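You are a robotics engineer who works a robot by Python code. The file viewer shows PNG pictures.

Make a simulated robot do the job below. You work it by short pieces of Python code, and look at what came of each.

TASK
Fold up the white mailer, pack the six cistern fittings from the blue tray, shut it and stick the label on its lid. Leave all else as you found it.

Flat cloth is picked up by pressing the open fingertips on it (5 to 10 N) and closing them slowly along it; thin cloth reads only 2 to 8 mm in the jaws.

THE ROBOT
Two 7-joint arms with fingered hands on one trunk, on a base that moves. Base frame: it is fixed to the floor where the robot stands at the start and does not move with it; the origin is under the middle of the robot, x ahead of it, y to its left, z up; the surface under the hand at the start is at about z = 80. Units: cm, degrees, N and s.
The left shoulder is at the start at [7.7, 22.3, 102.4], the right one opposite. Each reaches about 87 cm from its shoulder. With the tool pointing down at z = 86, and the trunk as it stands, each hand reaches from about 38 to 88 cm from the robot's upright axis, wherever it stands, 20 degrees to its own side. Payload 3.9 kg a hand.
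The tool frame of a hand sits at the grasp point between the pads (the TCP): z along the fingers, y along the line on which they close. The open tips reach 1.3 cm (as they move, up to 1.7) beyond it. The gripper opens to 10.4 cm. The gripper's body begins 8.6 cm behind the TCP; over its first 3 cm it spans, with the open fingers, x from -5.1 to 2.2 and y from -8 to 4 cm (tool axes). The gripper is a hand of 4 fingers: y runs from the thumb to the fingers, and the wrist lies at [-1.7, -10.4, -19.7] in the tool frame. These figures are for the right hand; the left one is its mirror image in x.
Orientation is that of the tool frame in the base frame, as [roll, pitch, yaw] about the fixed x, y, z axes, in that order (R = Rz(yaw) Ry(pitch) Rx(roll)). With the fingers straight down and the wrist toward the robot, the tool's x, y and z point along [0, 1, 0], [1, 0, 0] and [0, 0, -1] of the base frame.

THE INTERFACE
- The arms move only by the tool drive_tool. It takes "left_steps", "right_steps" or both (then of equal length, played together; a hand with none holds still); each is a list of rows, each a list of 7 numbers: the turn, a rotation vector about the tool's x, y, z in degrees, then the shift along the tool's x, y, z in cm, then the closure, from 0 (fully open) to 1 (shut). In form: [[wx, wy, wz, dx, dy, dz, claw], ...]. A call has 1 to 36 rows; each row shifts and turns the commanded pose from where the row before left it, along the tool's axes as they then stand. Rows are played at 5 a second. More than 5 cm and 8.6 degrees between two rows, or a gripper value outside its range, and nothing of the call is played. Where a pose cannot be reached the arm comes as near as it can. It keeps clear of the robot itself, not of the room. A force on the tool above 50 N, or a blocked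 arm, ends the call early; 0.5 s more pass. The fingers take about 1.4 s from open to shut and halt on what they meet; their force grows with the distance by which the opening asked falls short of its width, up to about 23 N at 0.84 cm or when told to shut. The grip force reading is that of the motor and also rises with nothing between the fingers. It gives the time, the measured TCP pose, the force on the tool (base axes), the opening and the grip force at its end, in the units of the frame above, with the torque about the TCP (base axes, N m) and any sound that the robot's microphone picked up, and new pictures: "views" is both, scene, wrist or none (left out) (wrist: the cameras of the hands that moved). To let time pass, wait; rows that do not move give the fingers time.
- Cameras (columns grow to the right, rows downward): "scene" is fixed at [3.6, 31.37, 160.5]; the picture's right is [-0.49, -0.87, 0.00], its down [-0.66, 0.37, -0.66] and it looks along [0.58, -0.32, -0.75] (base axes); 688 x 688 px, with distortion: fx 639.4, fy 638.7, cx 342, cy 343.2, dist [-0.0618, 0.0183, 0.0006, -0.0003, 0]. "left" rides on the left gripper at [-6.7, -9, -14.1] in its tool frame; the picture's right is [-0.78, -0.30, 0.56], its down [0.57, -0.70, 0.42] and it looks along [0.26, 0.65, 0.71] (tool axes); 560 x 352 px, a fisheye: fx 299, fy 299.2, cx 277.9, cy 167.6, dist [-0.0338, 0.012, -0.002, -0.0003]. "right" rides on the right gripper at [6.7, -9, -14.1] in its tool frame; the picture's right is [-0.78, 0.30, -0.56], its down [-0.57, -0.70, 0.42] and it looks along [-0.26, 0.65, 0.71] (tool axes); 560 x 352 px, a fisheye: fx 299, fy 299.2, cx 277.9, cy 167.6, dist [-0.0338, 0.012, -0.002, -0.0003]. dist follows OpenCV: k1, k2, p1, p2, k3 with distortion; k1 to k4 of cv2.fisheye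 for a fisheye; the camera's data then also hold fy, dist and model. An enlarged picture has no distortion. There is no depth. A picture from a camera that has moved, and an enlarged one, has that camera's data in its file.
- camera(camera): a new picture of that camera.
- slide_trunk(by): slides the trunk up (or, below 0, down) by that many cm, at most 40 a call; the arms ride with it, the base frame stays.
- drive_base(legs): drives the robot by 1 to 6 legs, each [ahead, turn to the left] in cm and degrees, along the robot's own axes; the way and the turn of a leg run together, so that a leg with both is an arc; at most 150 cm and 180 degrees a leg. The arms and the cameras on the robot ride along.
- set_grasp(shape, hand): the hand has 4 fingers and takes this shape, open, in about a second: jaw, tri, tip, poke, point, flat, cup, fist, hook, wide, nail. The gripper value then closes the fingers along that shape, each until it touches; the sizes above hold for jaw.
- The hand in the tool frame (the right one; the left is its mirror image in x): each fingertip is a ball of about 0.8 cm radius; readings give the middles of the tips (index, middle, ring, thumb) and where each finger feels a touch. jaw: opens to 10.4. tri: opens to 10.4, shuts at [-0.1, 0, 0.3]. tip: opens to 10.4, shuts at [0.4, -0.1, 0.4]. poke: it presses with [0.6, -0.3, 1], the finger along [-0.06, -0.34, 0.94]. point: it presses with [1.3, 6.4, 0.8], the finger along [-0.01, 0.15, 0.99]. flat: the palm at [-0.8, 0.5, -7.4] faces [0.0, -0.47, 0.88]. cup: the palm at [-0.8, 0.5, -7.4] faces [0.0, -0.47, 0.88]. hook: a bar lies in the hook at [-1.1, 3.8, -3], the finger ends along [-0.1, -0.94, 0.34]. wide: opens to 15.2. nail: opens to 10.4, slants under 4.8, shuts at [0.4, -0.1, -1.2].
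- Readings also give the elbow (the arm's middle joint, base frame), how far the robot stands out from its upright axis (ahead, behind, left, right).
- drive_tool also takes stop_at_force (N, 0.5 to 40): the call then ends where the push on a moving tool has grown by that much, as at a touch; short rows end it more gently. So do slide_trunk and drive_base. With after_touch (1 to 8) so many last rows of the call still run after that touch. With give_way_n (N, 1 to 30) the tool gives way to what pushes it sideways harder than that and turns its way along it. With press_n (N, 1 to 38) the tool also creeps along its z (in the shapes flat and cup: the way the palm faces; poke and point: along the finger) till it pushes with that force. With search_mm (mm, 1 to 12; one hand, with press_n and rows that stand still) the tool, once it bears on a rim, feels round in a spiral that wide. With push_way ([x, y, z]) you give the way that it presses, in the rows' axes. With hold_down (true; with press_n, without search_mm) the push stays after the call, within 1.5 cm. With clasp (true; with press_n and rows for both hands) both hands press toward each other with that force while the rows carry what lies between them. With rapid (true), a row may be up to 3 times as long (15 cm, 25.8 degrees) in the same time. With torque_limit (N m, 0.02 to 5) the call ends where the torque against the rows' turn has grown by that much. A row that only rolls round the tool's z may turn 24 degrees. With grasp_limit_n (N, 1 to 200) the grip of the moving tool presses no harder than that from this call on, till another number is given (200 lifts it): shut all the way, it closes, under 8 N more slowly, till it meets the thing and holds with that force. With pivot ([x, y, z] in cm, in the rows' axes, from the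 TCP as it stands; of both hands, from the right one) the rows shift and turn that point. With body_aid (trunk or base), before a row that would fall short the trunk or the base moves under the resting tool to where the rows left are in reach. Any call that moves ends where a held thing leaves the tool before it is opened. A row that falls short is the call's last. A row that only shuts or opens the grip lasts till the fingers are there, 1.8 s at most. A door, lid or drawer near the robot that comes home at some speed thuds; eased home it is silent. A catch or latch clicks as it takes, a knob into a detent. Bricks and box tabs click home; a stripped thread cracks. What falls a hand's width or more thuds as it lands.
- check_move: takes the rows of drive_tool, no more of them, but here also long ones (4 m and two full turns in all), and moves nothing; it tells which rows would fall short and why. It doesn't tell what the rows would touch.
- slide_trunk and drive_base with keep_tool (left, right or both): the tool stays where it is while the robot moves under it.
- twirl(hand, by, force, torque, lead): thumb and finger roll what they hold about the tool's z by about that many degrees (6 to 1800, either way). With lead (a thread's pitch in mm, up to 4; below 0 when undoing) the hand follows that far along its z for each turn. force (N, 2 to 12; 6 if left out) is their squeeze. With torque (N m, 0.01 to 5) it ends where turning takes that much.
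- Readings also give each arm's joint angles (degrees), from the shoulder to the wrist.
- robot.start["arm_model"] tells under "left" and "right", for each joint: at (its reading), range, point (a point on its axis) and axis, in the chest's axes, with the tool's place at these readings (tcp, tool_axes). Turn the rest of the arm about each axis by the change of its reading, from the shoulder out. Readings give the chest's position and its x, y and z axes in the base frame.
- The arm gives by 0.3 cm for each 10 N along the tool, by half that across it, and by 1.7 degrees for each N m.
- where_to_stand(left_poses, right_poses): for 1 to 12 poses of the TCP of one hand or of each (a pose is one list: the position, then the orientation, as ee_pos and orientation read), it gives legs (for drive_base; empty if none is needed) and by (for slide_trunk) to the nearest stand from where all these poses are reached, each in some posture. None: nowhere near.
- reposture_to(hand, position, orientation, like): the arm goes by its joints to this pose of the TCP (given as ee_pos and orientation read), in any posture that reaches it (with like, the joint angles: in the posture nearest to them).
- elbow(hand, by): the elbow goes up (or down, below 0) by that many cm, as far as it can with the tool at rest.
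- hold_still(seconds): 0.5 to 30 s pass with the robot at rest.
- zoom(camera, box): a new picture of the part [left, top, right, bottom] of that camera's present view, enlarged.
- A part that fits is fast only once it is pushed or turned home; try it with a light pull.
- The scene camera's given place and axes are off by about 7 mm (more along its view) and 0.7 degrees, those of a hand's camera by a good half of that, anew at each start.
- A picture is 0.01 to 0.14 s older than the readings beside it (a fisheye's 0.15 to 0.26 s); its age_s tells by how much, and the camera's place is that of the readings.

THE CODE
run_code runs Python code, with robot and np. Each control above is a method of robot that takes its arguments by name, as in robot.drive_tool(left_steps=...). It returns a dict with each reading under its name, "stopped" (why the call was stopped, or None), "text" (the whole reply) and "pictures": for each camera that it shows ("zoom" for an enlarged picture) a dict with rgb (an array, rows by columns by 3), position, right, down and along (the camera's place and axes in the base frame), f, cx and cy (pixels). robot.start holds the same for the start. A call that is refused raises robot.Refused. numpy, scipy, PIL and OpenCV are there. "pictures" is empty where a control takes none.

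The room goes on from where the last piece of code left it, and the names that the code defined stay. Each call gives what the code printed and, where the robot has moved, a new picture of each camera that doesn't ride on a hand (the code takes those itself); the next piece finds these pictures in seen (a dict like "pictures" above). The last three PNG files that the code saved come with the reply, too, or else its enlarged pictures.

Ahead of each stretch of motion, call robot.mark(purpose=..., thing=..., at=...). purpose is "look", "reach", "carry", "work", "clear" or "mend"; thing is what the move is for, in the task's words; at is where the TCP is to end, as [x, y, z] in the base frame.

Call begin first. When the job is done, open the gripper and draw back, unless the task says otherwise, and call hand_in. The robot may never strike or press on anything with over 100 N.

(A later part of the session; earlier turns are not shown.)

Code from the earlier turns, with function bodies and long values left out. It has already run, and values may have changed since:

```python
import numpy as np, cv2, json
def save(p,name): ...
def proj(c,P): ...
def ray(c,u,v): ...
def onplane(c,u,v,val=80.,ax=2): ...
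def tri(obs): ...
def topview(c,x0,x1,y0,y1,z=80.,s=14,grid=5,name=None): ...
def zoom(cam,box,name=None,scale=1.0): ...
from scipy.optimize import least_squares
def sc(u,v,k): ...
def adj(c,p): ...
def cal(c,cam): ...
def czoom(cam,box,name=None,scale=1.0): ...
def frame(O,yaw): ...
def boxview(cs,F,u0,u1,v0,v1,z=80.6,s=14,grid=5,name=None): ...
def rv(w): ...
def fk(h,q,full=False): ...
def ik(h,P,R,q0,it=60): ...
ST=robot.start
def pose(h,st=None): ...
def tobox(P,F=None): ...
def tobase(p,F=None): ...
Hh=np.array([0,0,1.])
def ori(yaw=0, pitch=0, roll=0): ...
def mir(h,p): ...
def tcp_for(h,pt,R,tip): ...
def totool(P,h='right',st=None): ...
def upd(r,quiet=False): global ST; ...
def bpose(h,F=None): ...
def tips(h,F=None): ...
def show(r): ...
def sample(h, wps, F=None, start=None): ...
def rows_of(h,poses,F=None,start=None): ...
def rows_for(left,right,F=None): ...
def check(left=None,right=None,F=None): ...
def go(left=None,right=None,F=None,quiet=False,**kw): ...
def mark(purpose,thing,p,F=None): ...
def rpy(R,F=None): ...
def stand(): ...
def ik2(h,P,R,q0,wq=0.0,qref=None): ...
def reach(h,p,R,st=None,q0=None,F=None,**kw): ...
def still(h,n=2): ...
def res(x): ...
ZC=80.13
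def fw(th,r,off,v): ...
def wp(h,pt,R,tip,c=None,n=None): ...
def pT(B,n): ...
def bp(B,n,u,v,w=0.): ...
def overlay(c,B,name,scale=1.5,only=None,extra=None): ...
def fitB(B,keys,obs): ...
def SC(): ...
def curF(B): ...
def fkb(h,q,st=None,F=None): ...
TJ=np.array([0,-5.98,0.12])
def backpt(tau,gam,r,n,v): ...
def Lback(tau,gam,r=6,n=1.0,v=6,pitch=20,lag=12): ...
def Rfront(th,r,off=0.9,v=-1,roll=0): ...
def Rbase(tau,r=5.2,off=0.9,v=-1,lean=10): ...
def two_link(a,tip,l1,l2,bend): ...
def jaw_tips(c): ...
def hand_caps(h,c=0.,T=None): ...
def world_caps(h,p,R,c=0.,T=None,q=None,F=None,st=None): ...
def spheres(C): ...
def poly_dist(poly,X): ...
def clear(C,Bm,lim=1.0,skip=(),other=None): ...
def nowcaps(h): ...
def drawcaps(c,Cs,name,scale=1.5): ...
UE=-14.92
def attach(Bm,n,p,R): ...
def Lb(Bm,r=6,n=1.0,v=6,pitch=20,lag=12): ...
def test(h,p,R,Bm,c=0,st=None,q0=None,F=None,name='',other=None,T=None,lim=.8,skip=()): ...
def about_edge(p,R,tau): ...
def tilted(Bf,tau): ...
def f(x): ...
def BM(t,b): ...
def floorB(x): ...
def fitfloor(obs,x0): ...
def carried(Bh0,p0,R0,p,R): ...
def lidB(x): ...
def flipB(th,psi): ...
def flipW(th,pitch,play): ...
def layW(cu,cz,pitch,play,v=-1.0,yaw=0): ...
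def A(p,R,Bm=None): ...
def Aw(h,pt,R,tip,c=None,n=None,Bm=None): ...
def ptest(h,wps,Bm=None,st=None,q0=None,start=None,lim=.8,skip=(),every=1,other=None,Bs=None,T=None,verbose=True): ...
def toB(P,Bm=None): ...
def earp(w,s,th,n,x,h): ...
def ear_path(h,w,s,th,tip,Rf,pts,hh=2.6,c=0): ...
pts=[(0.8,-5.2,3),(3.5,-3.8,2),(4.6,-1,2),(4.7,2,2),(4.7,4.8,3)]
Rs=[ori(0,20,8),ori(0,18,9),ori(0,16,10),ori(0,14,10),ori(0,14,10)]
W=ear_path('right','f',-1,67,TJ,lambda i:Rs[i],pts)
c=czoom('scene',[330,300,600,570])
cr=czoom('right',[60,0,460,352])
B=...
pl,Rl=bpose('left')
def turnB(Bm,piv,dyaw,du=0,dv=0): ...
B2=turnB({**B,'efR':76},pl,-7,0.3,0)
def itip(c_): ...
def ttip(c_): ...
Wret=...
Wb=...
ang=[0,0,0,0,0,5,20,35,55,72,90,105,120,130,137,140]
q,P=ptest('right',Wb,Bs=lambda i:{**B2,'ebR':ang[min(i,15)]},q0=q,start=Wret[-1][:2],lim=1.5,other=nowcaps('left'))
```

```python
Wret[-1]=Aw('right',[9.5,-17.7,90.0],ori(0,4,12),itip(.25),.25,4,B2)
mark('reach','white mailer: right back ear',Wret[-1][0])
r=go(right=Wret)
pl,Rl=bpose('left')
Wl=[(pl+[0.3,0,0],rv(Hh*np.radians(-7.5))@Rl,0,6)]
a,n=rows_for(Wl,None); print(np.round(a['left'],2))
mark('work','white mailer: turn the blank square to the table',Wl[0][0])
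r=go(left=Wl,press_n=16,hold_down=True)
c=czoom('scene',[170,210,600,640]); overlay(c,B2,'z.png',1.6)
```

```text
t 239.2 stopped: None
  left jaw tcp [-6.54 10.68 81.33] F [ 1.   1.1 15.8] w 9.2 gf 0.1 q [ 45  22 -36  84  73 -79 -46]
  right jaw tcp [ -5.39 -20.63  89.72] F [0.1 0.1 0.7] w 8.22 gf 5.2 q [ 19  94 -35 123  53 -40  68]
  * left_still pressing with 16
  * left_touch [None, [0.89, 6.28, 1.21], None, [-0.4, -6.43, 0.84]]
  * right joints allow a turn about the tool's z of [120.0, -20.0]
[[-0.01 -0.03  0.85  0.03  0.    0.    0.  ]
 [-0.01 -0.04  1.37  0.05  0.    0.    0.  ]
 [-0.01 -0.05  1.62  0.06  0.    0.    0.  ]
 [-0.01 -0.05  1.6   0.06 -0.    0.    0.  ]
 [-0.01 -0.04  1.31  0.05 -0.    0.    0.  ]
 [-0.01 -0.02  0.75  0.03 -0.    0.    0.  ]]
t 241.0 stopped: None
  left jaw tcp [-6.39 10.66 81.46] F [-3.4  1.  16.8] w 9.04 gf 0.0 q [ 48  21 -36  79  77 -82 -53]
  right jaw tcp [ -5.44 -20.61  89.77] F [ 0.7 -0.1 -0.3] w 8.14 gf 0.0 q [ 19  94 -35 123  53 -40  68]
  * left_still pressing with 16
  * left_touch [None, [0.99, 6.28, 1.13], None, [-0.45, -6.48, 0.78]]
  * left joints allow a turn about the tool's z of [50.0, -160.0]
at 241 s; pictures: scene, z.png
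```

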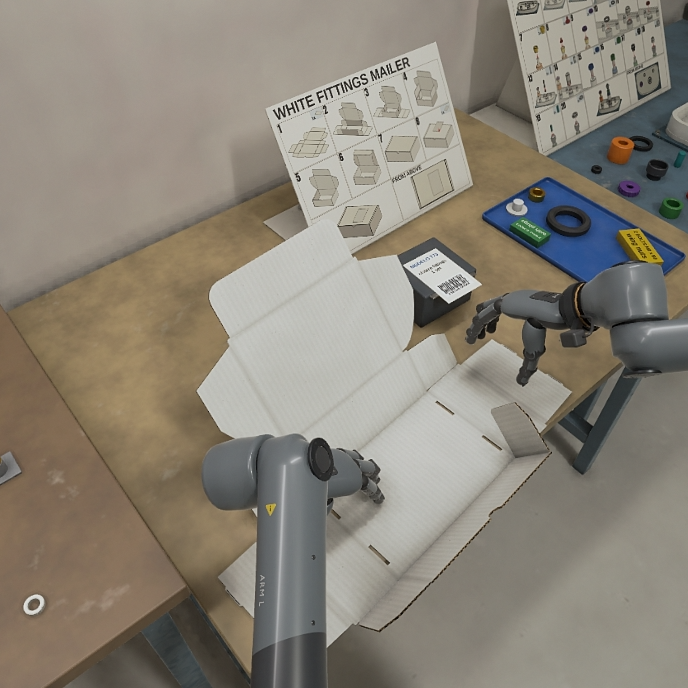

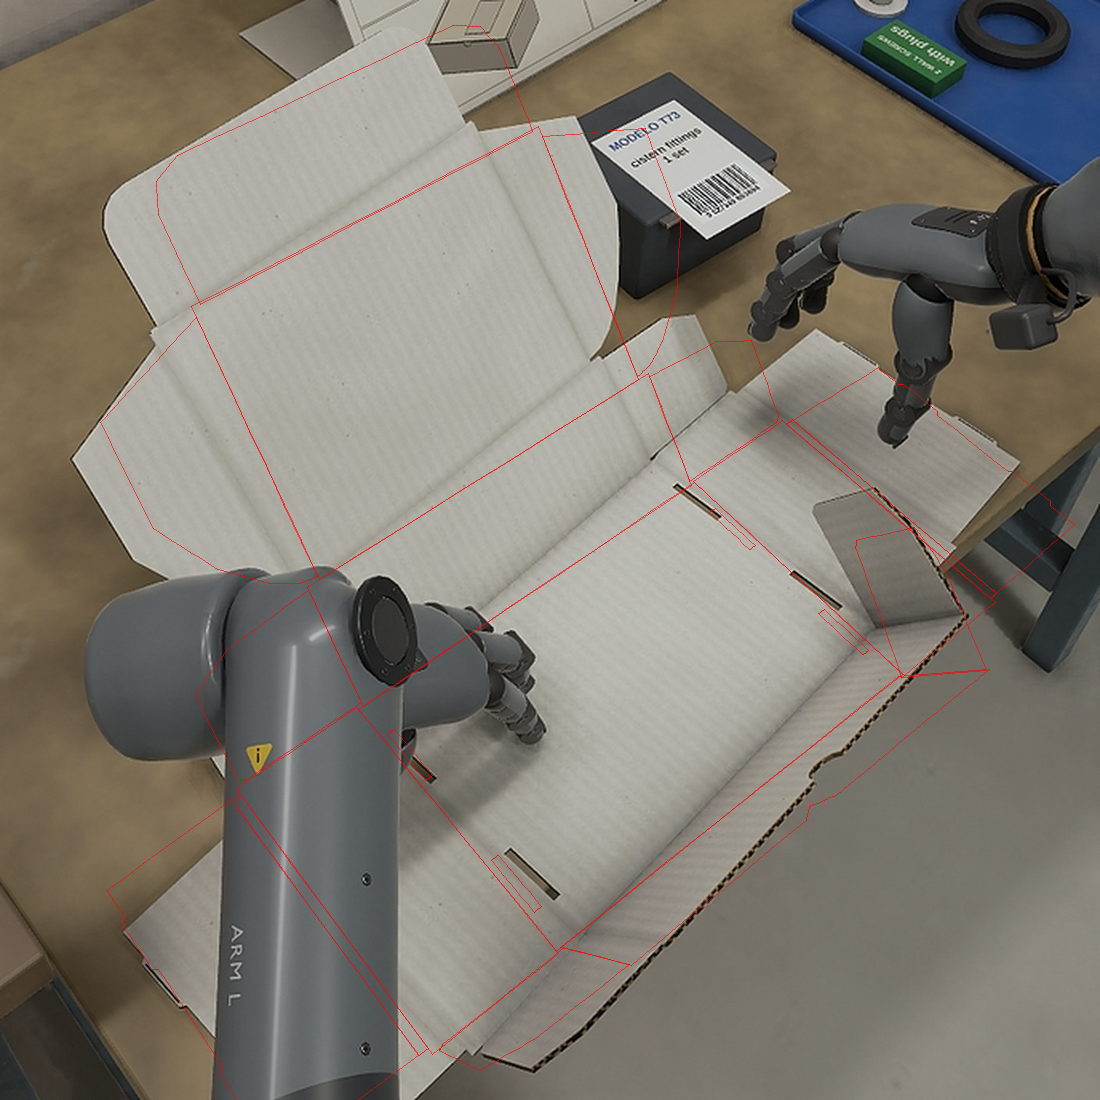

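```python
B['efR']=70.
B=fitB(B,['u','v','yaw','back','front','efR'],[(c,1.6,'inR',7.88,-28.93,817,329),(c,1.6,'inR',-7.88,-28.93,1020,462),(c,1.6,'inL',7.88,28.93,122,933),(c,1.6,'dustL',29.6,18.6,71,459),(c,1.6,'dustR',29.6,-18.6,578,117),(c,1.6,'efL',-14.5,20.45,536,1071),(c,1.6,'ebR',14.4,-20.45,695,317),(c,1.6,'front',-16.28,-12.5,968,616),(c,1.6,'efR',-14.5,-20.45,876,489),(c,1.6,'efR',-8.9,-20.45,814,504)])
overlay(c,B,'z.png',1.6)
print(r['text'])
print(np.round(toB(tips('left')),2), rpy(bpose('left')[1]))
```

```text
{'u': -8.29, 'v': -1.87, 'yaw': 5.08, 'back': 51.57, 'front': 55.61, 'efR': 81.14} res [1.8 1.3 0.9 1.6 1.2 1.5 1.  1.  0.9 1.2]
time_s: 241.0
left_ee_pos: [38.76, 12.22, 81.46]
left_orientation: [178.3, -0.1, 6.2]
left_force: [-3.5, 0.4, 16.8]
left_still pressing with: 16
left_torque: [0.39, 0.04, 0.44]
left_grip_width: 9.04
left_finger_force: 0.0
left_shape: jaw
left_fingertips: [[-1.24, 5.81, 0.35], [1.07, 5.92, 0.38], [3.54, 6.08, -0.06], [-0.13, -5.8, 0.09]]
left_touch: [-, [0.99, 6.28, 1.13], -, [-0.45, -6.48, 0.78]]
left_joint angles: [48.0, 20.7, -35.7, 79.4, 76.6, -82.0, -53.4]
left_elbow: [5.68, 33.08, 96.93]
right_ee_pos: [45.43, -18.34, 89.77]
right_orientation: [176.1, -12.0, 98.4]
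right_force: [0.7, 0.0, -0.3]
right_torque: [0.01, 0.03, -0.02]
right_grip_width: 8.14
right_finger_force: 0.0
right_shape: jaw
right_fingertips: [[1.04, 4.59, 0.38], [-1.17, 4.68, 0.39], [-3.42, 4.68, 0.11], [-0.05, -4.73, 0.29]]
right_joint angles: [19.0, 94.3, -34.7, 123.4, 52.6, -40.3, 67.9]
right_elbow: [8.2, -47.48, 114.55]
left joints allow a turn about the tool's z of: [50.0, -160.0]
trunk travel left (down, up): [-58.1, 35.9]
robot x, y, heading: [-17.53, -1.86, 15.5]
stands out: [66.4, 23.8, 35.2, 57.9]
chest position: [-17.74, -1.68, 112.9]
chest axes: [[0.9638, 0.2667, 0.0023], [-0.2667, 0.9638, -0.0002], [-0.0023, -0.0004, 1.0]]
[[ 0.82  6.77 81.28]
 [ 3.09  6.29 81.26]
 [ 5.5   5.73 81.71]
 [ 3.83 18.05 81.2 ]] [178.3, -0.1, 6.2]
at 241 s; pictures: z.png
```

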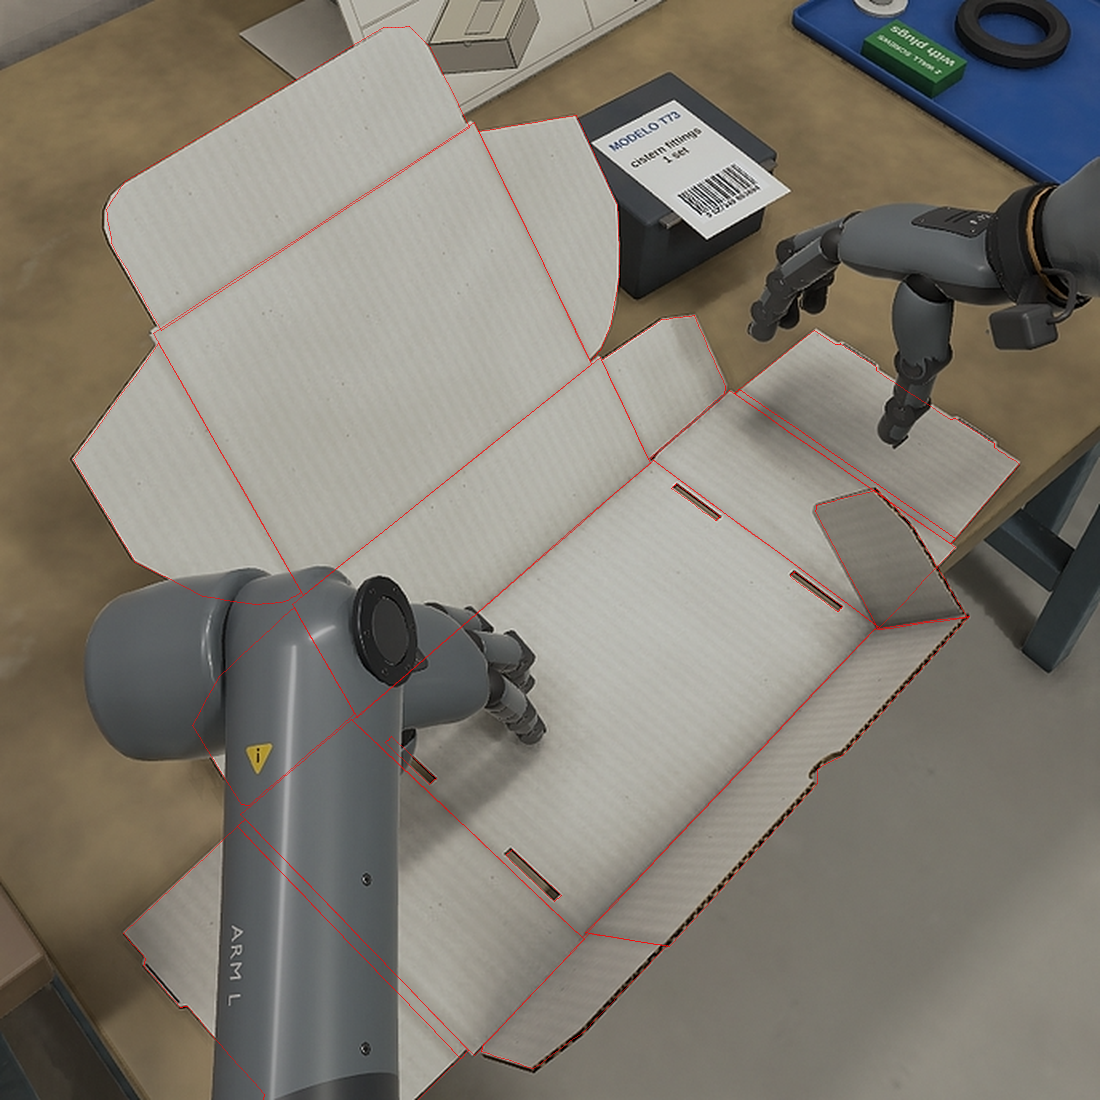

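```python
cc=.3; I=itip(cc)
Wb=[Aw('right',[13.5,-17.2,88.6],ori(-16,5,9),I,cc,3),Aw('right',[14.6,-17.0,85.3],ori(-22,5,8),I,cc,3),
    Aw('right',[10.8,-16.1,84.9],ori(-22,3,12),itip(.4),.4,3),Aw('right',earp('b',-1,53,4.2,-0.9,3.0),ori(-24,0,13),itip(.5),.5,3),
    Aw('right',earp('b',-1,51,4.7,2.2,2.4),ori(-28,0,11),itip(.5),.5,2),Aw('right',earp('b',-1,49,4.6,5.0,2.0),ori(-32,0,10),itip(.5),.5,3)]
ang=[0,0,0,0,0,0,5,20,35,55,72,90,105,120,130,137,143]
q,P=ptest('right',Wb,Bs=lambda i:{**B,'ebR':ang[min(i,16)]},lim=1.5,other=nowcaps('left'))
check(right=Wb)
```

```text
0 [ -3.2 -19.9  89.5] [ 23  87 -36 120  49 -47  68] dq8  | 
1 [  0.1 -18.8  89. ] [ 30  78 -40 114  44 -54  69] dq9  | 
2 [  2.1 -18.   88.4] [ 34  73 -43 109  40 -58  71] dq5  | idxT/dustR:1.1 ringT/label:1.5
3 [  2.7 -17.6  87.3] [ 35  70 -45 108  37 -59  75] dq3  | idxT/dustR:0.8 idx2/dustR:0.9 midT/ebR:0.9 idxT/ebR:1.1 ringT/label:1.2
4 [  3.1 -17.4  85.9] [ 36  68 -47 106  34 -60  78] dq3  | midT/ebR:0.2 idx2/dustR:0.5 ringT/ebR:0.5 idxT/dustR:0.6 idxT/ebR:0.7 ring2/label:0.9 ringT/label:1.0 idx1/dustR:1.5
5 [  3.2 -17.2  85.1] [ 36  67 -49 105  33 -61  79] dq2  | ringT/ebR:0.1 midT/ebR:0.3 idx2/dustR:0.4 idxT/dustR:0.7 idxT/ebR:0.7 ring2/label:0.9 idx1/dustR:0.9 ringT/label:1.0 mid2/ebR:1.0 idx2/ebR:1.3
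6 [  2.6 -17.1  85. ] [ 36  68 -49 106  33 -60  80] dq1  | ringT/ebR:-0.1 midT/ebR:-0.0 idxT/ebR:0.3 mid2/ebR:0.5 idx2/ebR:0.7 idx2/dustR:0.8 ring2/ebR:1.0 idxT/dustR:1.0 idx1/dustR:1.3 ring2/label:1.4
7 [  1.2 -16.9  84.9] [ 33  71 -47 109  34 -59  82] dq3  | idx2/ebR:-0.3 idxT/ebR:-0.3 mid2/ebR:-0.3 midT/ebR:-0.1 ring2/ebR:0.2 ringT/ebR:0.3
8 [ -0.2 -16.8  84.8] [ 31  72 -46 112  34 -58  83] dq3  | idx2/ebR:-0.8 idxT/ebR:-0.7 mid2/ebR:-0.0 midT/ebR:0.3 ring2/ebR:0.9 ringT/ebR:1.1 mid1/ebR:1.1 idx1/ebR:1.2
9 [ -1.5 -16.3  84.9] [ 29  73 -44 115  35 -59  84] dq3  | idx2/ebR:-0.4 idxT/ebR:-0.1 idx1/ebR:0.5 mid2/ebR:1.1 mid1/ebR:1.3 midT/ebR:1.4
10 [ -2.8 -15.5  85.1] [ 27  74 -43 118  35 -61  85] dq3  | idx2/ebR:-0.1 idxT/ebR:-0.1 idx1/ebR:0.5
11 [ -3.8 -14.5  85.2] [ 27  73 -42 120  35 -64  87] dq3  | idxT/ebR:0.0 idx2/ebR:0.4 idx1/ebR:1.2
12 [ -4.3 -12.9  85.2] [ 28  70 -44 121  32 -69  89] dq5  | idxT/ebR:-0.3 idx2/ebR:0.4 idx1/ebR:1.4
13 [ -4.6 -11.2  85.1] [ 31  67 -47 121  30 -74  93] dq5  | idxT/ebR:-0.5 idx2/ebR:0.4 midT/ebR:1.3
14 [-4.7 -9.9 85. ] [ 34  66 -50 121  29 -76  96] dq3  | idxT/ebR:-0.5 idx2/ebR:0.5 midT/ebR:1.2
15 [-4.8 -8.8 84.9] [ 37  65 -54 121  29 -78  99] dq4  | idxT/ebR:-0.6 idx2/ebR:0.5 midT/ebR:1.0
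16 [-4.9 -8.1 84.8] [ 40  65 -57 121  30 -79 102] dq3  | idxT/ebR:-0.3 idx2/ebR:0.8 midT/ebR:1.2
right 17 rows; max step 3.48 max turn 3.75
every row is in reach
right fingertips at the last pose, as now bent (base frame): [[48.5, -6.1, 84.7], [48.0, -8.2, 84.3], [47.3, -10.4, 84.2], [39.1, -4.5, 84.7]]
at 243 s; pictures: scene
```

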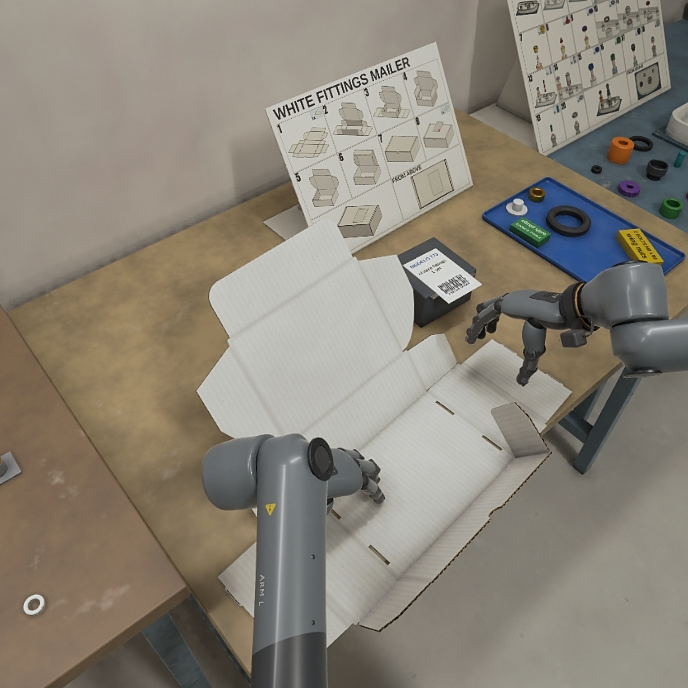

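```python
Wb[0]=Aw('right',[13.7,-17.3,88.6],ori(-12,5,9),I,cc,3); Wb[1]=Aw('right',[14.75,-17.25,85.0],ori(-15,5,8),I,cc,3)
Wb[2]=Aw('right',[10.8,-16.1,84.8],ori(-18,3,12),itip(.4),.4,3)
q,P=ptest('right',Wb[:2],lim=1.2)
mark('work','white mailer: fold the right back ear in',Wb[-1][0])
r=go(right=Wb)
c=czoom('scene',[300,250,600,550]); overlay(c,{**B,'ebR':145},'z.png',1.4)
cr=czoom('right',[60,0,460,352]); overlay(cr,{**B,'ebR':145},'r.png',1.3)
print(toB(tips('right')))
```

```text
0 [ -3.1 -19.9  89.5] [ 23  87 -36 119  50 -46  66] dq7  | 
1 [  0.3 -19.   89. ] [ 30  78 -40 113  47 -52  65] dq8  | 
2 [  2.3 -18.4  88.4] [ 34  74 -42 108  44 -54  66] dq5  | ringT/label:1.0 idxT/dustR:1.0
3 [  2.9 -18.2  87.3] [ 34  72 -44 107  41 -55  67] dq3  | ringT/label:0.6 idxT/dustR:0.7 idx2/dustR:0.8 midT/ebR:1.1
4 [  3.2 -18.1  85.8] [ 35  70 -46 105  38 -54  69] dq3  | ring2/label:0.2 ringT/label:0.4 idx2/dustR:0.5 midT/ebR:0.6 idxT/dustR:0.7 idxT/ebR:0.8 ringT/ebR:1.0
5 [  3.4 -18.   84.8] [ 35  69 -47 104  37 -54  70] dq2  | ring2/label:0.1 ringT/label:0.3 idx2/dustR:0.5 idx1/dustR:0.7 midT/ebR:0.8 idxT/ebR:0.9 ringT/ebR:0.9 idxT/dustR:1.0 idx2/ebR:1.2
t 247.4 stopped: None
  left jaw tcp [-6.16 10.64 81.33] F [-0.3  1.8 17.2] w 8.98 gf 0.1 q [ 48  21 -36  79  77 -82 -54]
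  right jaw tcp [-4.99 -8.17 84.92] F [0.1 0.1 0.5] w 5.13 gf 0.0 q [ 34  60 -49 120  27 -82  97]
  * left_still pressing with 16
  * left_touch [None, [1.02, 6.35, 1.24], None, [-0.43, -6.43, 0.91]]
  * right_touch [[1.4, 3.38, 1.32], None, None, None]
  * right joints allow a turn about the tool's z of [80.0, -70.0]
[[  6.10450786  -7.40078527  84.63112302]
 [  5.1445197   -9.16103174  84.29444049]
 [  3.91368367 -11.01945832  84.31427176]
 [ -0.19935022  -4.66642103  84.67144035]]
at 248 s; pictures: scene, z.png, r.png
```

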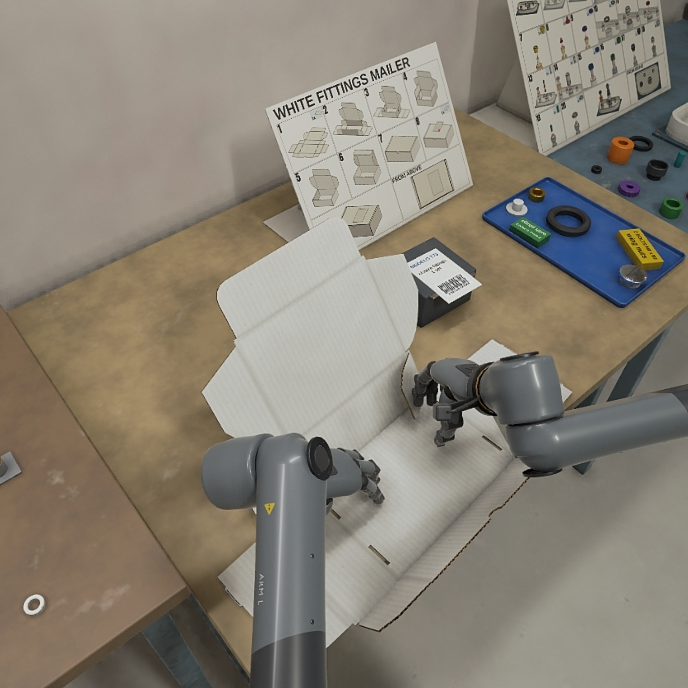

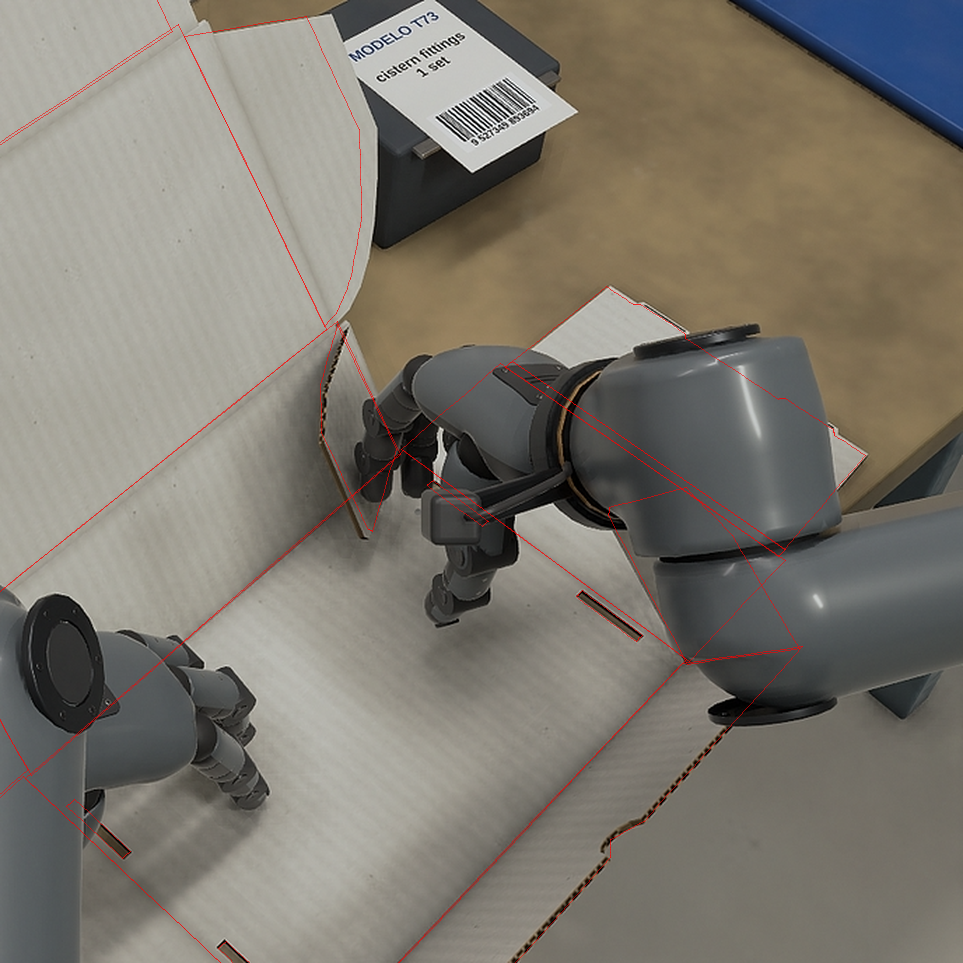

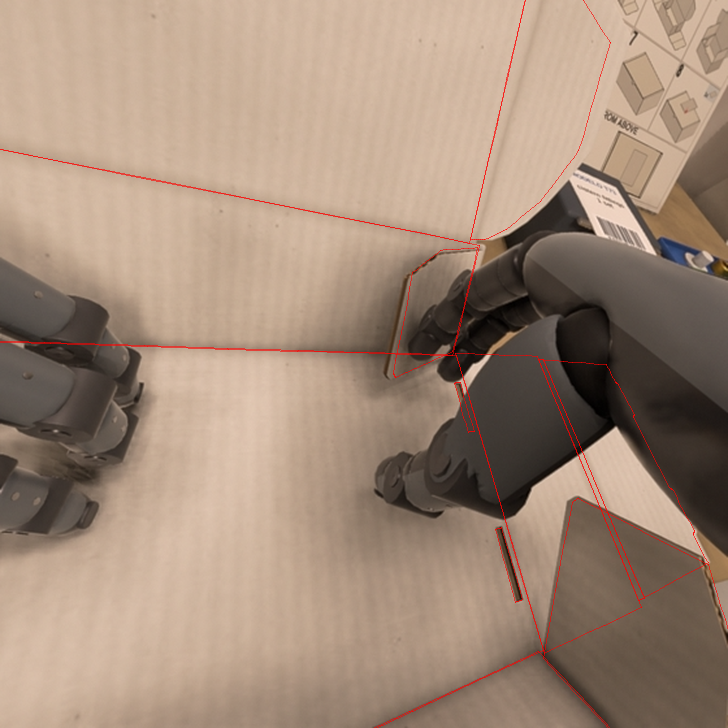

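```python
B['ebR']=145.
B=fitB(B,['back','ebR'],[(c,1.4,'dustR',29.6,-18.6,332,15),(c,1.4,'ebR',8.9,-20.45,364,538),(cr,1.3,'ebR',8.9,-20.45,388,377),(cr,1.3,'ebR',14.4,-20.45,405,277)])
def rods(c_):
    T=jaw_tips(c_)
    jr=two_link(np.array([-3.5,2.2,-8.8]),T[2],4.45,5.2,1); jt=two_link(np.array([0,-2.7,-10.]),T[3],4.95,5.75,-1)
    return (T[2],(jr-T[2])/np.linalg.norm(jr-T[2])),(T[3],(jt-T[3])/np.linalg.norm(jt-T[3]))
def R4(sig,rho,yaw): return ori(yaw,0,90-sig)@rv(np.array([0,0,-np.radians(rho)]))
def cross_at(p,R,rod,v):
    a=p+R@rod[0]; d=R@rod[1]; s=(v-a[1])/d[1]; return a+s*d,s
def solve4(ring,thumb,vc=-13.5,d=1.9,sig=10,yaw=0,cfix=None):
    def mk(x):
        c_=x[0] if cfix is None else cfix; R=R4(sig,x[1],yaw); rr,rt=rods(c_)
        p=np.array([ring[0],vc,ring[1]])-R@(rr[0]+d*rr[1]); P,s=cross_at(p,R,rt,vc); return p,R,c_,P,s,rr,rt
    def f(x):
        P=mk(x)[3]; return [(P[0]-thumb[0])*(1 if cfix is None else 0)+(0 if cfix is None else x[0]-.5),P[2]-thumb[1]]
    x=least_squares(f,[.3,15],bounds=([0,-40],[1,60])).x; p,R,c_,P,s,rr,rt=mk(x)
    sl=[np.degrees(np.arcsin((R@k[1])[2])) for k in(rr,rt)]
    print(f'c {c_:.2f} rho {x[1]:.0f} thumb {np.round(P,1)} depth {s:.1f} slopes {np.round(sl)} tcp {np.round(p,1)} wrist {np.round(p+R@np.array([-1.7,-10.4,-19.7]),1)}')
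    return p,R,c_
def eartop(n):  # height of the ear's top edge at n from its hinge
    return np.interp(n,[0,5.45,7.95],[7.62,7.23,6.03])
def rodc(w,delta,n,gap=0.,r=.85):
    k=-1 if w=='f' else 1; a=np.radians(delta); al=np.radians(np.interp(n,[5.3,5.6],[4,25.6]))
    nn=n+(r+gap)*np.sin(al); hh=eartop(n)+(r+gap)*np.cos(al)
    return np.array([k*(8.43-nn*np.cos(a)+hh*np.sin(a)),ZC+nn*np.sin(a)+hh*np.cos(a)])
for dl in(36,25,15,5,0,-2): print(dl,np.round(rodc('b',dl,5.7),2),np.round(rodc('b',dl,6.5),2))
K=[solve4(rodc('b',36,5.7,1.2),(0,92.5),cfix=0,sig=16),solve4(rodc('b',24,5.8),(0,91.7),cfix=0,sig=13),solve4(rodc('b',10,5.9),(0,91.1),cfix=0),
   solve4(rodc('b',6,5.9),rodc('f',33,6.4)),solve4(rodc('b',4,5.9),rodc('f',20,6.4)),solve4(rodc('b',2,5.9),rodc('f',9,6.4)),solve4(rodc('b',0,5.9),rodc('f',0,6.4))]
```

```text
{'back': 56.08, 'ebR': 148.49} res [1.8 1.6 2.6 1.8]
36 [ 8.15 90.07] [ 7.28 90.23]
25 [ 6.26 89.83] [ 5.37 89.82]
15 [ 4.61 89.31] [ 3.74 89.14]
5 [ 3.07 88.51] [ 2.24 88.19]
0 [ 2.36 88.01] [ 1.56 87.62]
-2 [ 2.09 87.79] [ 1.31 87.38]
c 0.00 rho 12 thumb [ -3.  -13.5  92.5] depth 2.4 slopes [12. 19.] tcp [  2.3 -11.1  93. ] wrist [ -7.5 -31.1  94.8]
c 0.00 rho 9 thumb [ -5.2 -13.5  91.7] depth 2.5 slopes [10. 15.] tcp [  0.1 -11.1  92. ] wrist [ -9.9 -31.1  93.3]
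c 0.00 rho 7 thumb [ -7.6 -13.5  91.1] depth 2.4 slopes [ 8. 11.] tcp [ -2.2 -11.2  91.4] wrist [-12.3 -31.1  91.9]
c 0.27 rho 11 thumb [ -6.9 -13.5  90.1] depth 2.4 slopes [10. 10.] tcp [ -2.2 -11.2  90.6] wrist [-12.1 -31.2  90.5]
c 0.63 rho 17 thumb [ -4.6 -13.5  89.5] depth 2.3 slopes [13.  5.] tcp [ -1.4 -11.4  90.1] wrist [-10.9 -31.6  89. ]
c 0.89 rho 30 thumb [ -2.9 -13.5  88.6] depth 2.2 slopes [20. -1.] tcp [ -1.1 -11.6  89.4] wrist [ -9.2 -32.1  86.2]
c 1.00 rho 47 thumb [ -2.4 -13.5  87.6] depth 2.0 slopes [28. -6.] tcp [ -1.3 -11.7  88.4] wrist [ -7.1 -32.7  83.2]
at 248 s; pictures: none, as the robot has not moved
```

```python
B['ebR']=82.
Rpre=R4(14,8,0)
W=[Aw('right',[5.7,-12.3,86.8],ori(-28,0,22),itip(.5),.5,4),Aw('right',[6.8,-14.6,93.2],ori(-16,0,50),itip(.3),.3,6),(*A([2.9,-11.4,94.4],Rpre),0,6)]
q,P=ptest('right',W,lim=1.5,other=nowcaps('left'))
check(right=W)
pf,Rf,cf=solve4(rodc('b',-1,4.3),rodc('f',-1,4.3),sig=12)
test('right',*A(pf,Rf),{**B,'front':91,'back':91},c=cf,q0=q,lim=3)
```

```text
0 [-5.  -9.1 85.2] [ 33  64 -49 122  28 -78  98] dq4  | ring2/ebR:-0.6 ring1/ebR:-0.5 ringT/ebR:-0.2 mid1/ebR:0.6 mid2/ebR:0.7
1 [ -5.  -10.6  85.6] [ 29  68 -45 123  29 -73  97] dq5  | ringT/ebR:-0.9 mid1/ebR:-0.8 mid2/ebR:-0.7 ring2/ebR:-0.4 midT/ebR:0.1 ring1/ebR:0.7 idx1/ebR:1.2 idx2/ebR:1.2
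2 [ -5.  -12.1  86.2] [ 22  69 -38 124  30 -68  95] dq7  | midT/ebR:-0.9 mid2/ebR:-0.7 idx2/ebR:-0.1 idxT/ebR:0.3 mid1/ebR:0.4 idx1/ebR:0.5 ringT/ebR:0.5 ring2/ebR:1.1
3 [ -5.  -13.2  86.8] [ 16  69 -31 125  31 -63  92] dq7  | idx2/ebR:-0.9 idxT/ebR:-0.7 midT/ebR:-0.3 mid2/ebR:0.4 idx1/ebR:1.1 ringT/ebR:1.5
4 [ -5.  -13.9  87.6] [ 10  69 -25 125  33 -59  88] dq6  | idxT/ebR:-0.8 idx2/ebR:-0.6 midT/ebR:0.2 mid2/ebR:1.0
5 [ -5.  -14.5  88.6] [  6  68 -18 125  38 -54  84] dq6  | idxT/ebR:-0.9 midT/ebR:0.7 idx2/ebR:0.7
6 [ -4.9 -15.1  89.8] [  2  68 -13 124  44 -49  80] dq6  | idxT/ebR:-0.1 midT/ebR:1.1
7 [ -4.9 -15.5  91. ] [ -1  68  -8 124  52 -45  74] dq8  | idxT/ebR:1.2 midT/ebR:1.4
8 [ -4.8 -15.8  92. ] [ -2  68  -5 122  60 -41  68] dq9  | 
9 [ -4.8 -15.9  92.6] [ -3  66  -2 120  70 -38  60] dq9  | 
10 [ -4.7 -15.7  93.1] [ -3  63   1 118  80 -38  50] dq10  | 
11 [ -4.6 -15.2  93.4] [ -2  56   4 114  89 -42  38] dq11  | 
12 [ -4.5 -14.5  93.8] [  1  49   8 110  96 -49  29] dq9  | 
13 [ -4.5 -13.9  94.1] [  4  41  11 106  99 -56  22] dq7  | ringT/ebR:1.5
14 [ -4.4 -13.3  94.3] [  6  36  13 102 101 -61  18] dq6  | 
15 [ -4.4 -13.   94.4] [  8  33  15 100 102 -65  16] dq3  | 
right 16 rows; max step 1.63 max turn 6.79
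every row is in reach
right fingertips at the last pose, as now bent (base frame): [[48.0, -9.0, 95.7], [48.5, -9.4, 93.7], [49.0, -10.1, 91.8], [41.8, -11.3, 93.9]]
c 0.57 rho 25 thumb [ -3.9 -13.5  88.2] depth 2.1 slopes [17.  6.] tcp [ -0.7 -11.4  89.3] wrist [ -9.4 -31.9  87.6]
r  [ -8.  -13.3  89.3] [  5  23  21  94 110 -74 -12]  | thT/efR:-0.2 ringT/ebR:-0.1 th2/efR:-0.1 ring2/ebR:0.2 mid2/ebR:1.9 midT/ebR:1.9 th1/efR:2.6 ring1/dustR:2.6 ring2/dustR:2.7 ring1/ebR:2.8
at 251 s; pictures: scene
```

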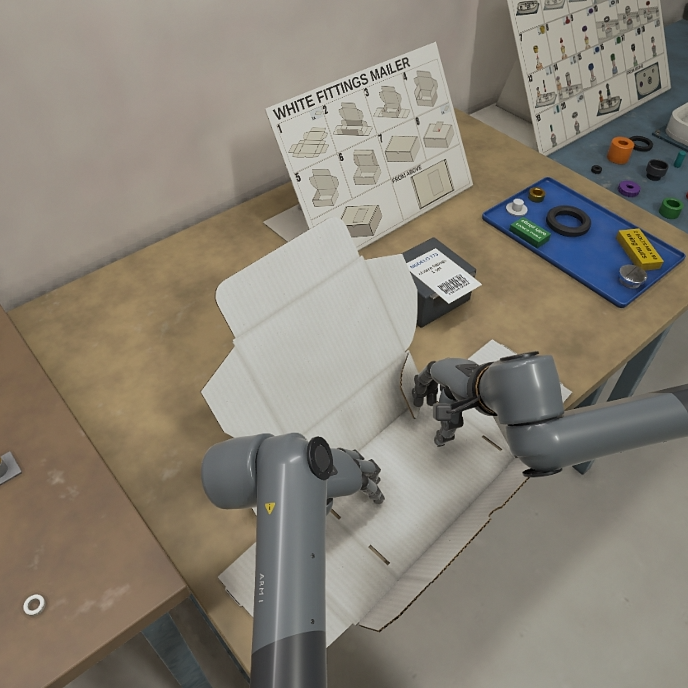

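```python
W=[Aw('right',[5.7,-14.2,85.8],ori(-28,0,20),itip(.5),.5,4),Aw('right',[6.8,-15.3,92.8],ori(-16,0,48),itip(.3),.3,6),(*A([2.9,-11.4,94.4],Rpre),0,6)]
q,P=ptest('right',W,lim=.6,other=nowcaps('left'),every=2)
mark('reach','white mailer: right ears, to hold the walls upright',W[-1][0])
r=go(right=W)
r=upd(robot.set_grasp(shape='wide',hand='right'))
print(ST['right_fingertips'],ST['right_grip_width']); print(np.round(toB(tips('right')),2))
c=czoom('scene',[170,210,600,640]); overlay(c,B,'z.png',1.6)
cr=czoom('right',[0,0,560,352]); overlay(cr,B,'r.png',1.5)
```

```text
0 [-5.  -9.6 85. ] [ 33  65 -49 122  28 -78  98] dq5  | ring2/ebR:-1.1 ringT/ebR:-0.6 ring1/ebR:-0.4 mid1/ebR:0.2 mid2/ebR:0.3
2 [ -4.9 -13.9  85.5] [ 21  71 -38 123  31 -66  94] dq7  | idxT/ebR:-0.9 idx2/ebR:-0.6 idx1/ebR:0.4 midT/ebR:0.6
4 [ -4.9 -15.5  86.5] [ 11  71 -26 123  34 -57  88] dq6  | idxT/ebR:0.3
6 [ -4.8 -16.2  88.9] [  3  71 -15 123  44 -48  80] dq6  | 
8 [ -4.7 -16.6  91.5] [ -2  72  -7 122  61 -39  69] dq9  | 
10 [ -4.7 -16.4  92.8] [ -3  67  -1 118  81 -36  50] dq11  | 
12 [ -4.5 -14.9  93.6] [  1  51   7 110  97 -48  29] dq9  | 
14 [ -4.4 -13.4  94.2] [  6  37  13 102 101 -61  18] dq6  | 
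15 [ -4.4 -13.   94.4] [  8  33  15 100 102 -64  16] dq4  | 
t 254.4 stopped: None
  left jaw tcp [-6.39 10.54 81.44] F [-0.9  2.2 16.2] w 9.12 gf 0.0 q [ 48  21 -36  79  77 -82 -54]
  right jaw tcp [ -4.25 -12.93  94.48] F [-0.5 -1.2 -0.2] w 10.35 gf 0.2 q [  8  60  -4  97 134 -45   3]
  * left_still pressing with 16
  * left_touch [None, [0.98, 6.17, 1.21], None, [-0.49, -6.47, 0.76]]
  * right joints allow a turn about the tool's z of [150.0, -90.0]
t 255.5 stopped: None
  left jaw tcp [-6.38 10.57 81.46] F [-0.1  0.3 17.2] w 9.15 gf 0.0 q [ 48  21 -36  79  77 -82 -54]
  right wide tcp [ -4.24 -12.95  94.5 ] F [ 0.2  1.1 -1.2] w 15.01 gf 0.0 q [  8  60  -4  97 134 -45   3]
  * left_still pressing with 16
  * left_touch [None, [0.96, 6.24, 1.24], None, [-0.43, -6.44, 0.86]]
[[1.44, 8.22, -1.46], [-1.14, 8.03, -1.12], [-3.7, 7.88, -1.33], [0.0, -8.31, -1.43]] 15.01
[[ 10.99 -12.22  97.35]
 [ 11.16 -12.52  94.76]
 [ 11.36 -13.34  92.33]
 [ -5.19 -13.03  93.73]]
at 257 s; pictures: scene, z.png, r.png
```

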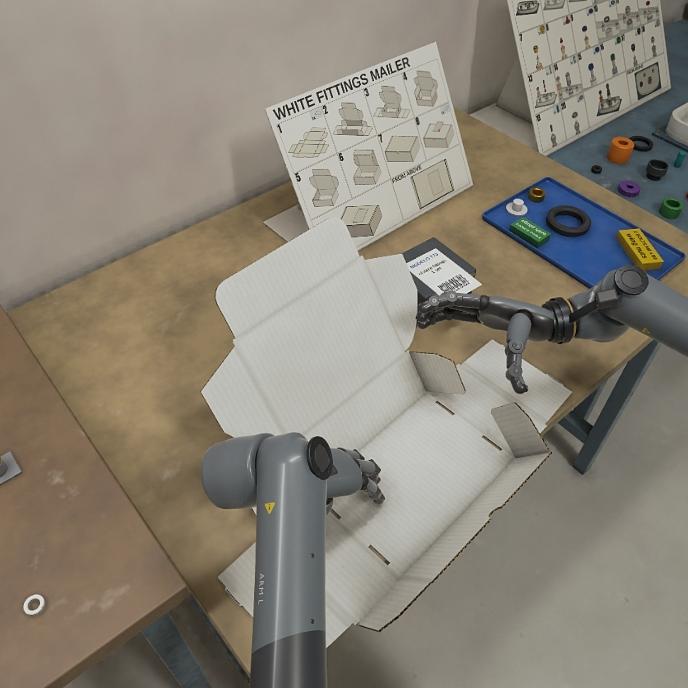

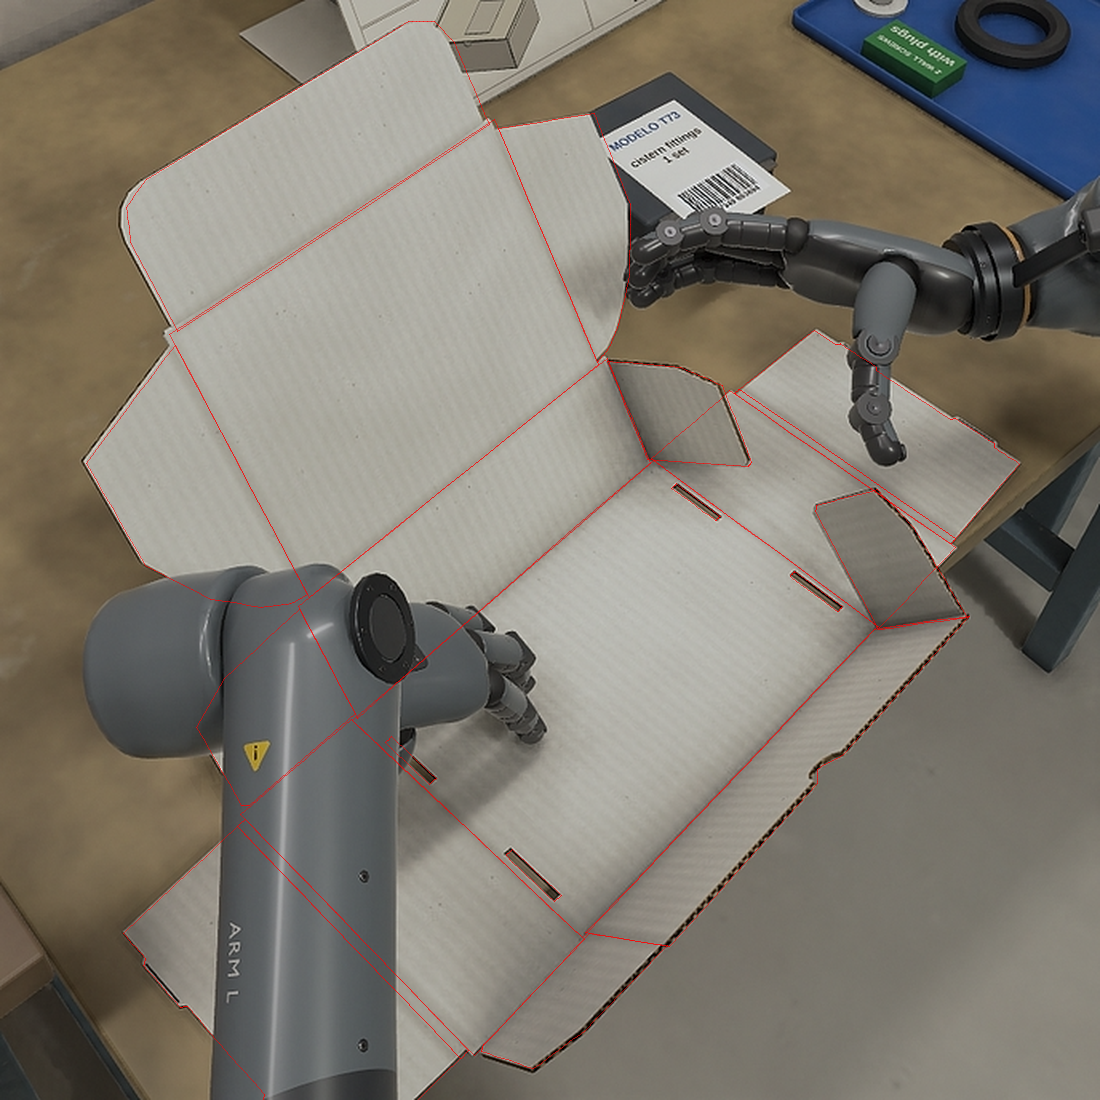

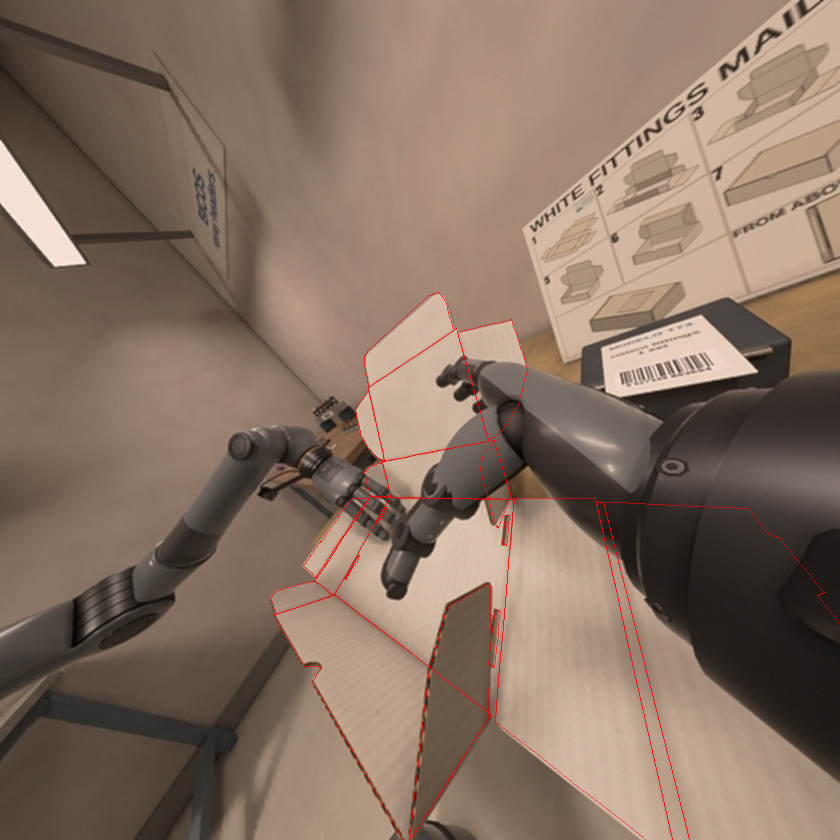

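```python
cz=czoom('scene',[405,270,545,410],'z.png',1.6)
p_,R_=pose('right')
def tool_pt(cam,px,py,k,x):
    d=ray(cam,*sc(px,py,k)) ; d=d[1] if isinstance(d,tuple) else d
    o=R_.T@(cam['position']-p_); dd=R_.T@np.ravel(d); return o+dd*(x-o[0])/dd[0]
```

```text
at 259 s; pictures: z.png
```

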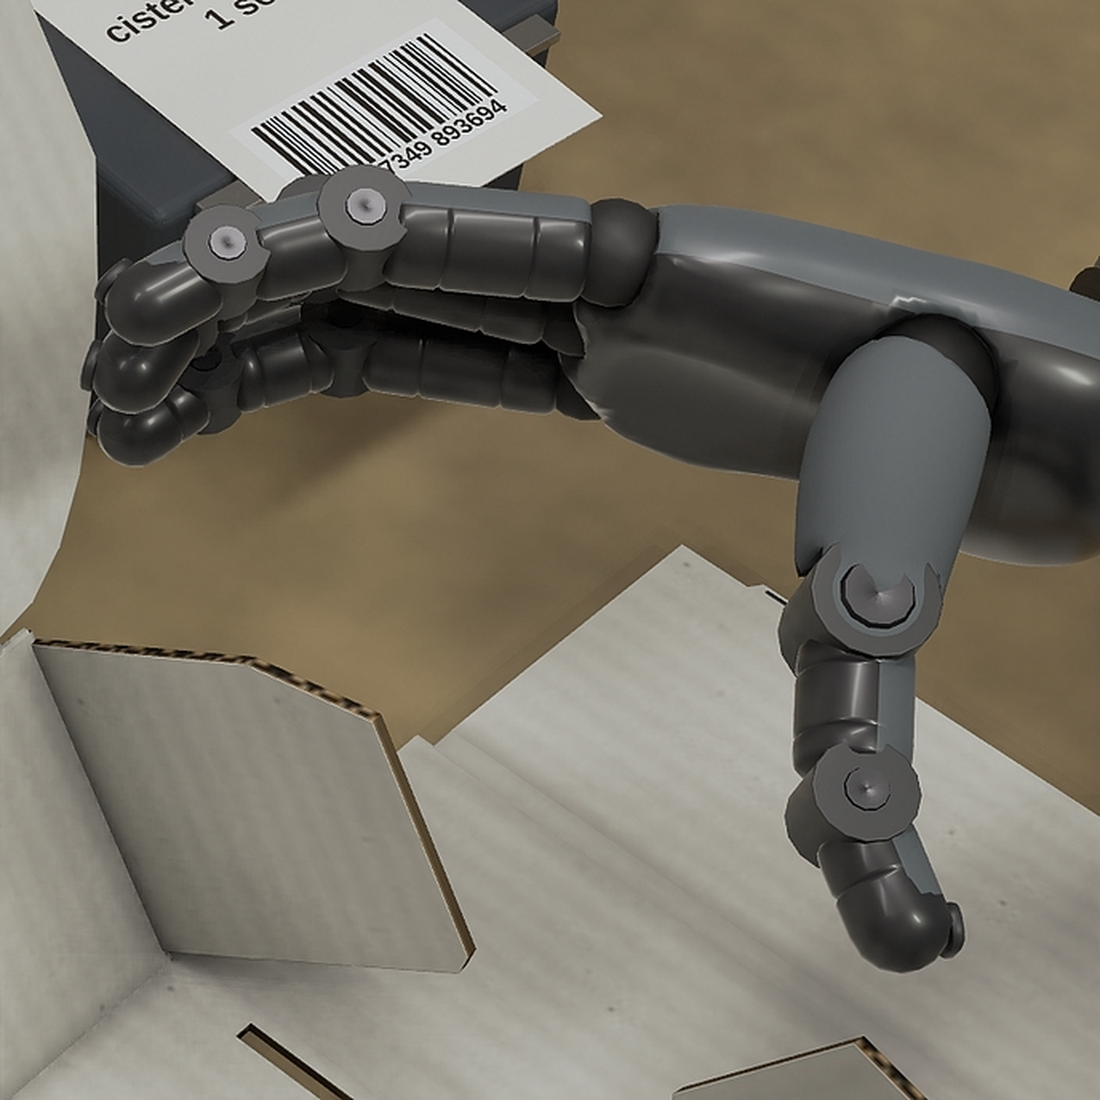

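```python
for n,px,py,x in [('th tip',897,920,0),('th IP',868,790,1.05),('th MCP',878,595,1.25),('idx tip',148,300,1.44),('idx DIP',227,243,2.25),('idx PIP',366,207,2.3),('idx MCP',625,250,1.2),('ring tip',138,428,-3.7),('ring DIP',208,362,-2.75),('ring PIP',345,312,-2.7)]:
    print(n,np.round(tool_pt(cz,px,py,1.6,x),2))
```

```text
th tip [ 0.   -8.47 -1.39]
th IP [ 1.05 -6.81 -2.48]
th MCP [ 1.25 -4.76 -5.41]
idx tip [ 1.44  8.18 -1.43]
idx DIP [ 2.25  7.63 -2.86]
idx PIP [ 2.3   6.27 -5.01]
idx MCP [ 1.2   2.65 -7.93]
ring tip [-3.7   8.21 -1.59]
ring DIP [-2.75  7.86 -3.1 ]
ring PIP [-2.7   6.65 -5.57]
at 259 s; pictures: none, as the robot has not moved
```

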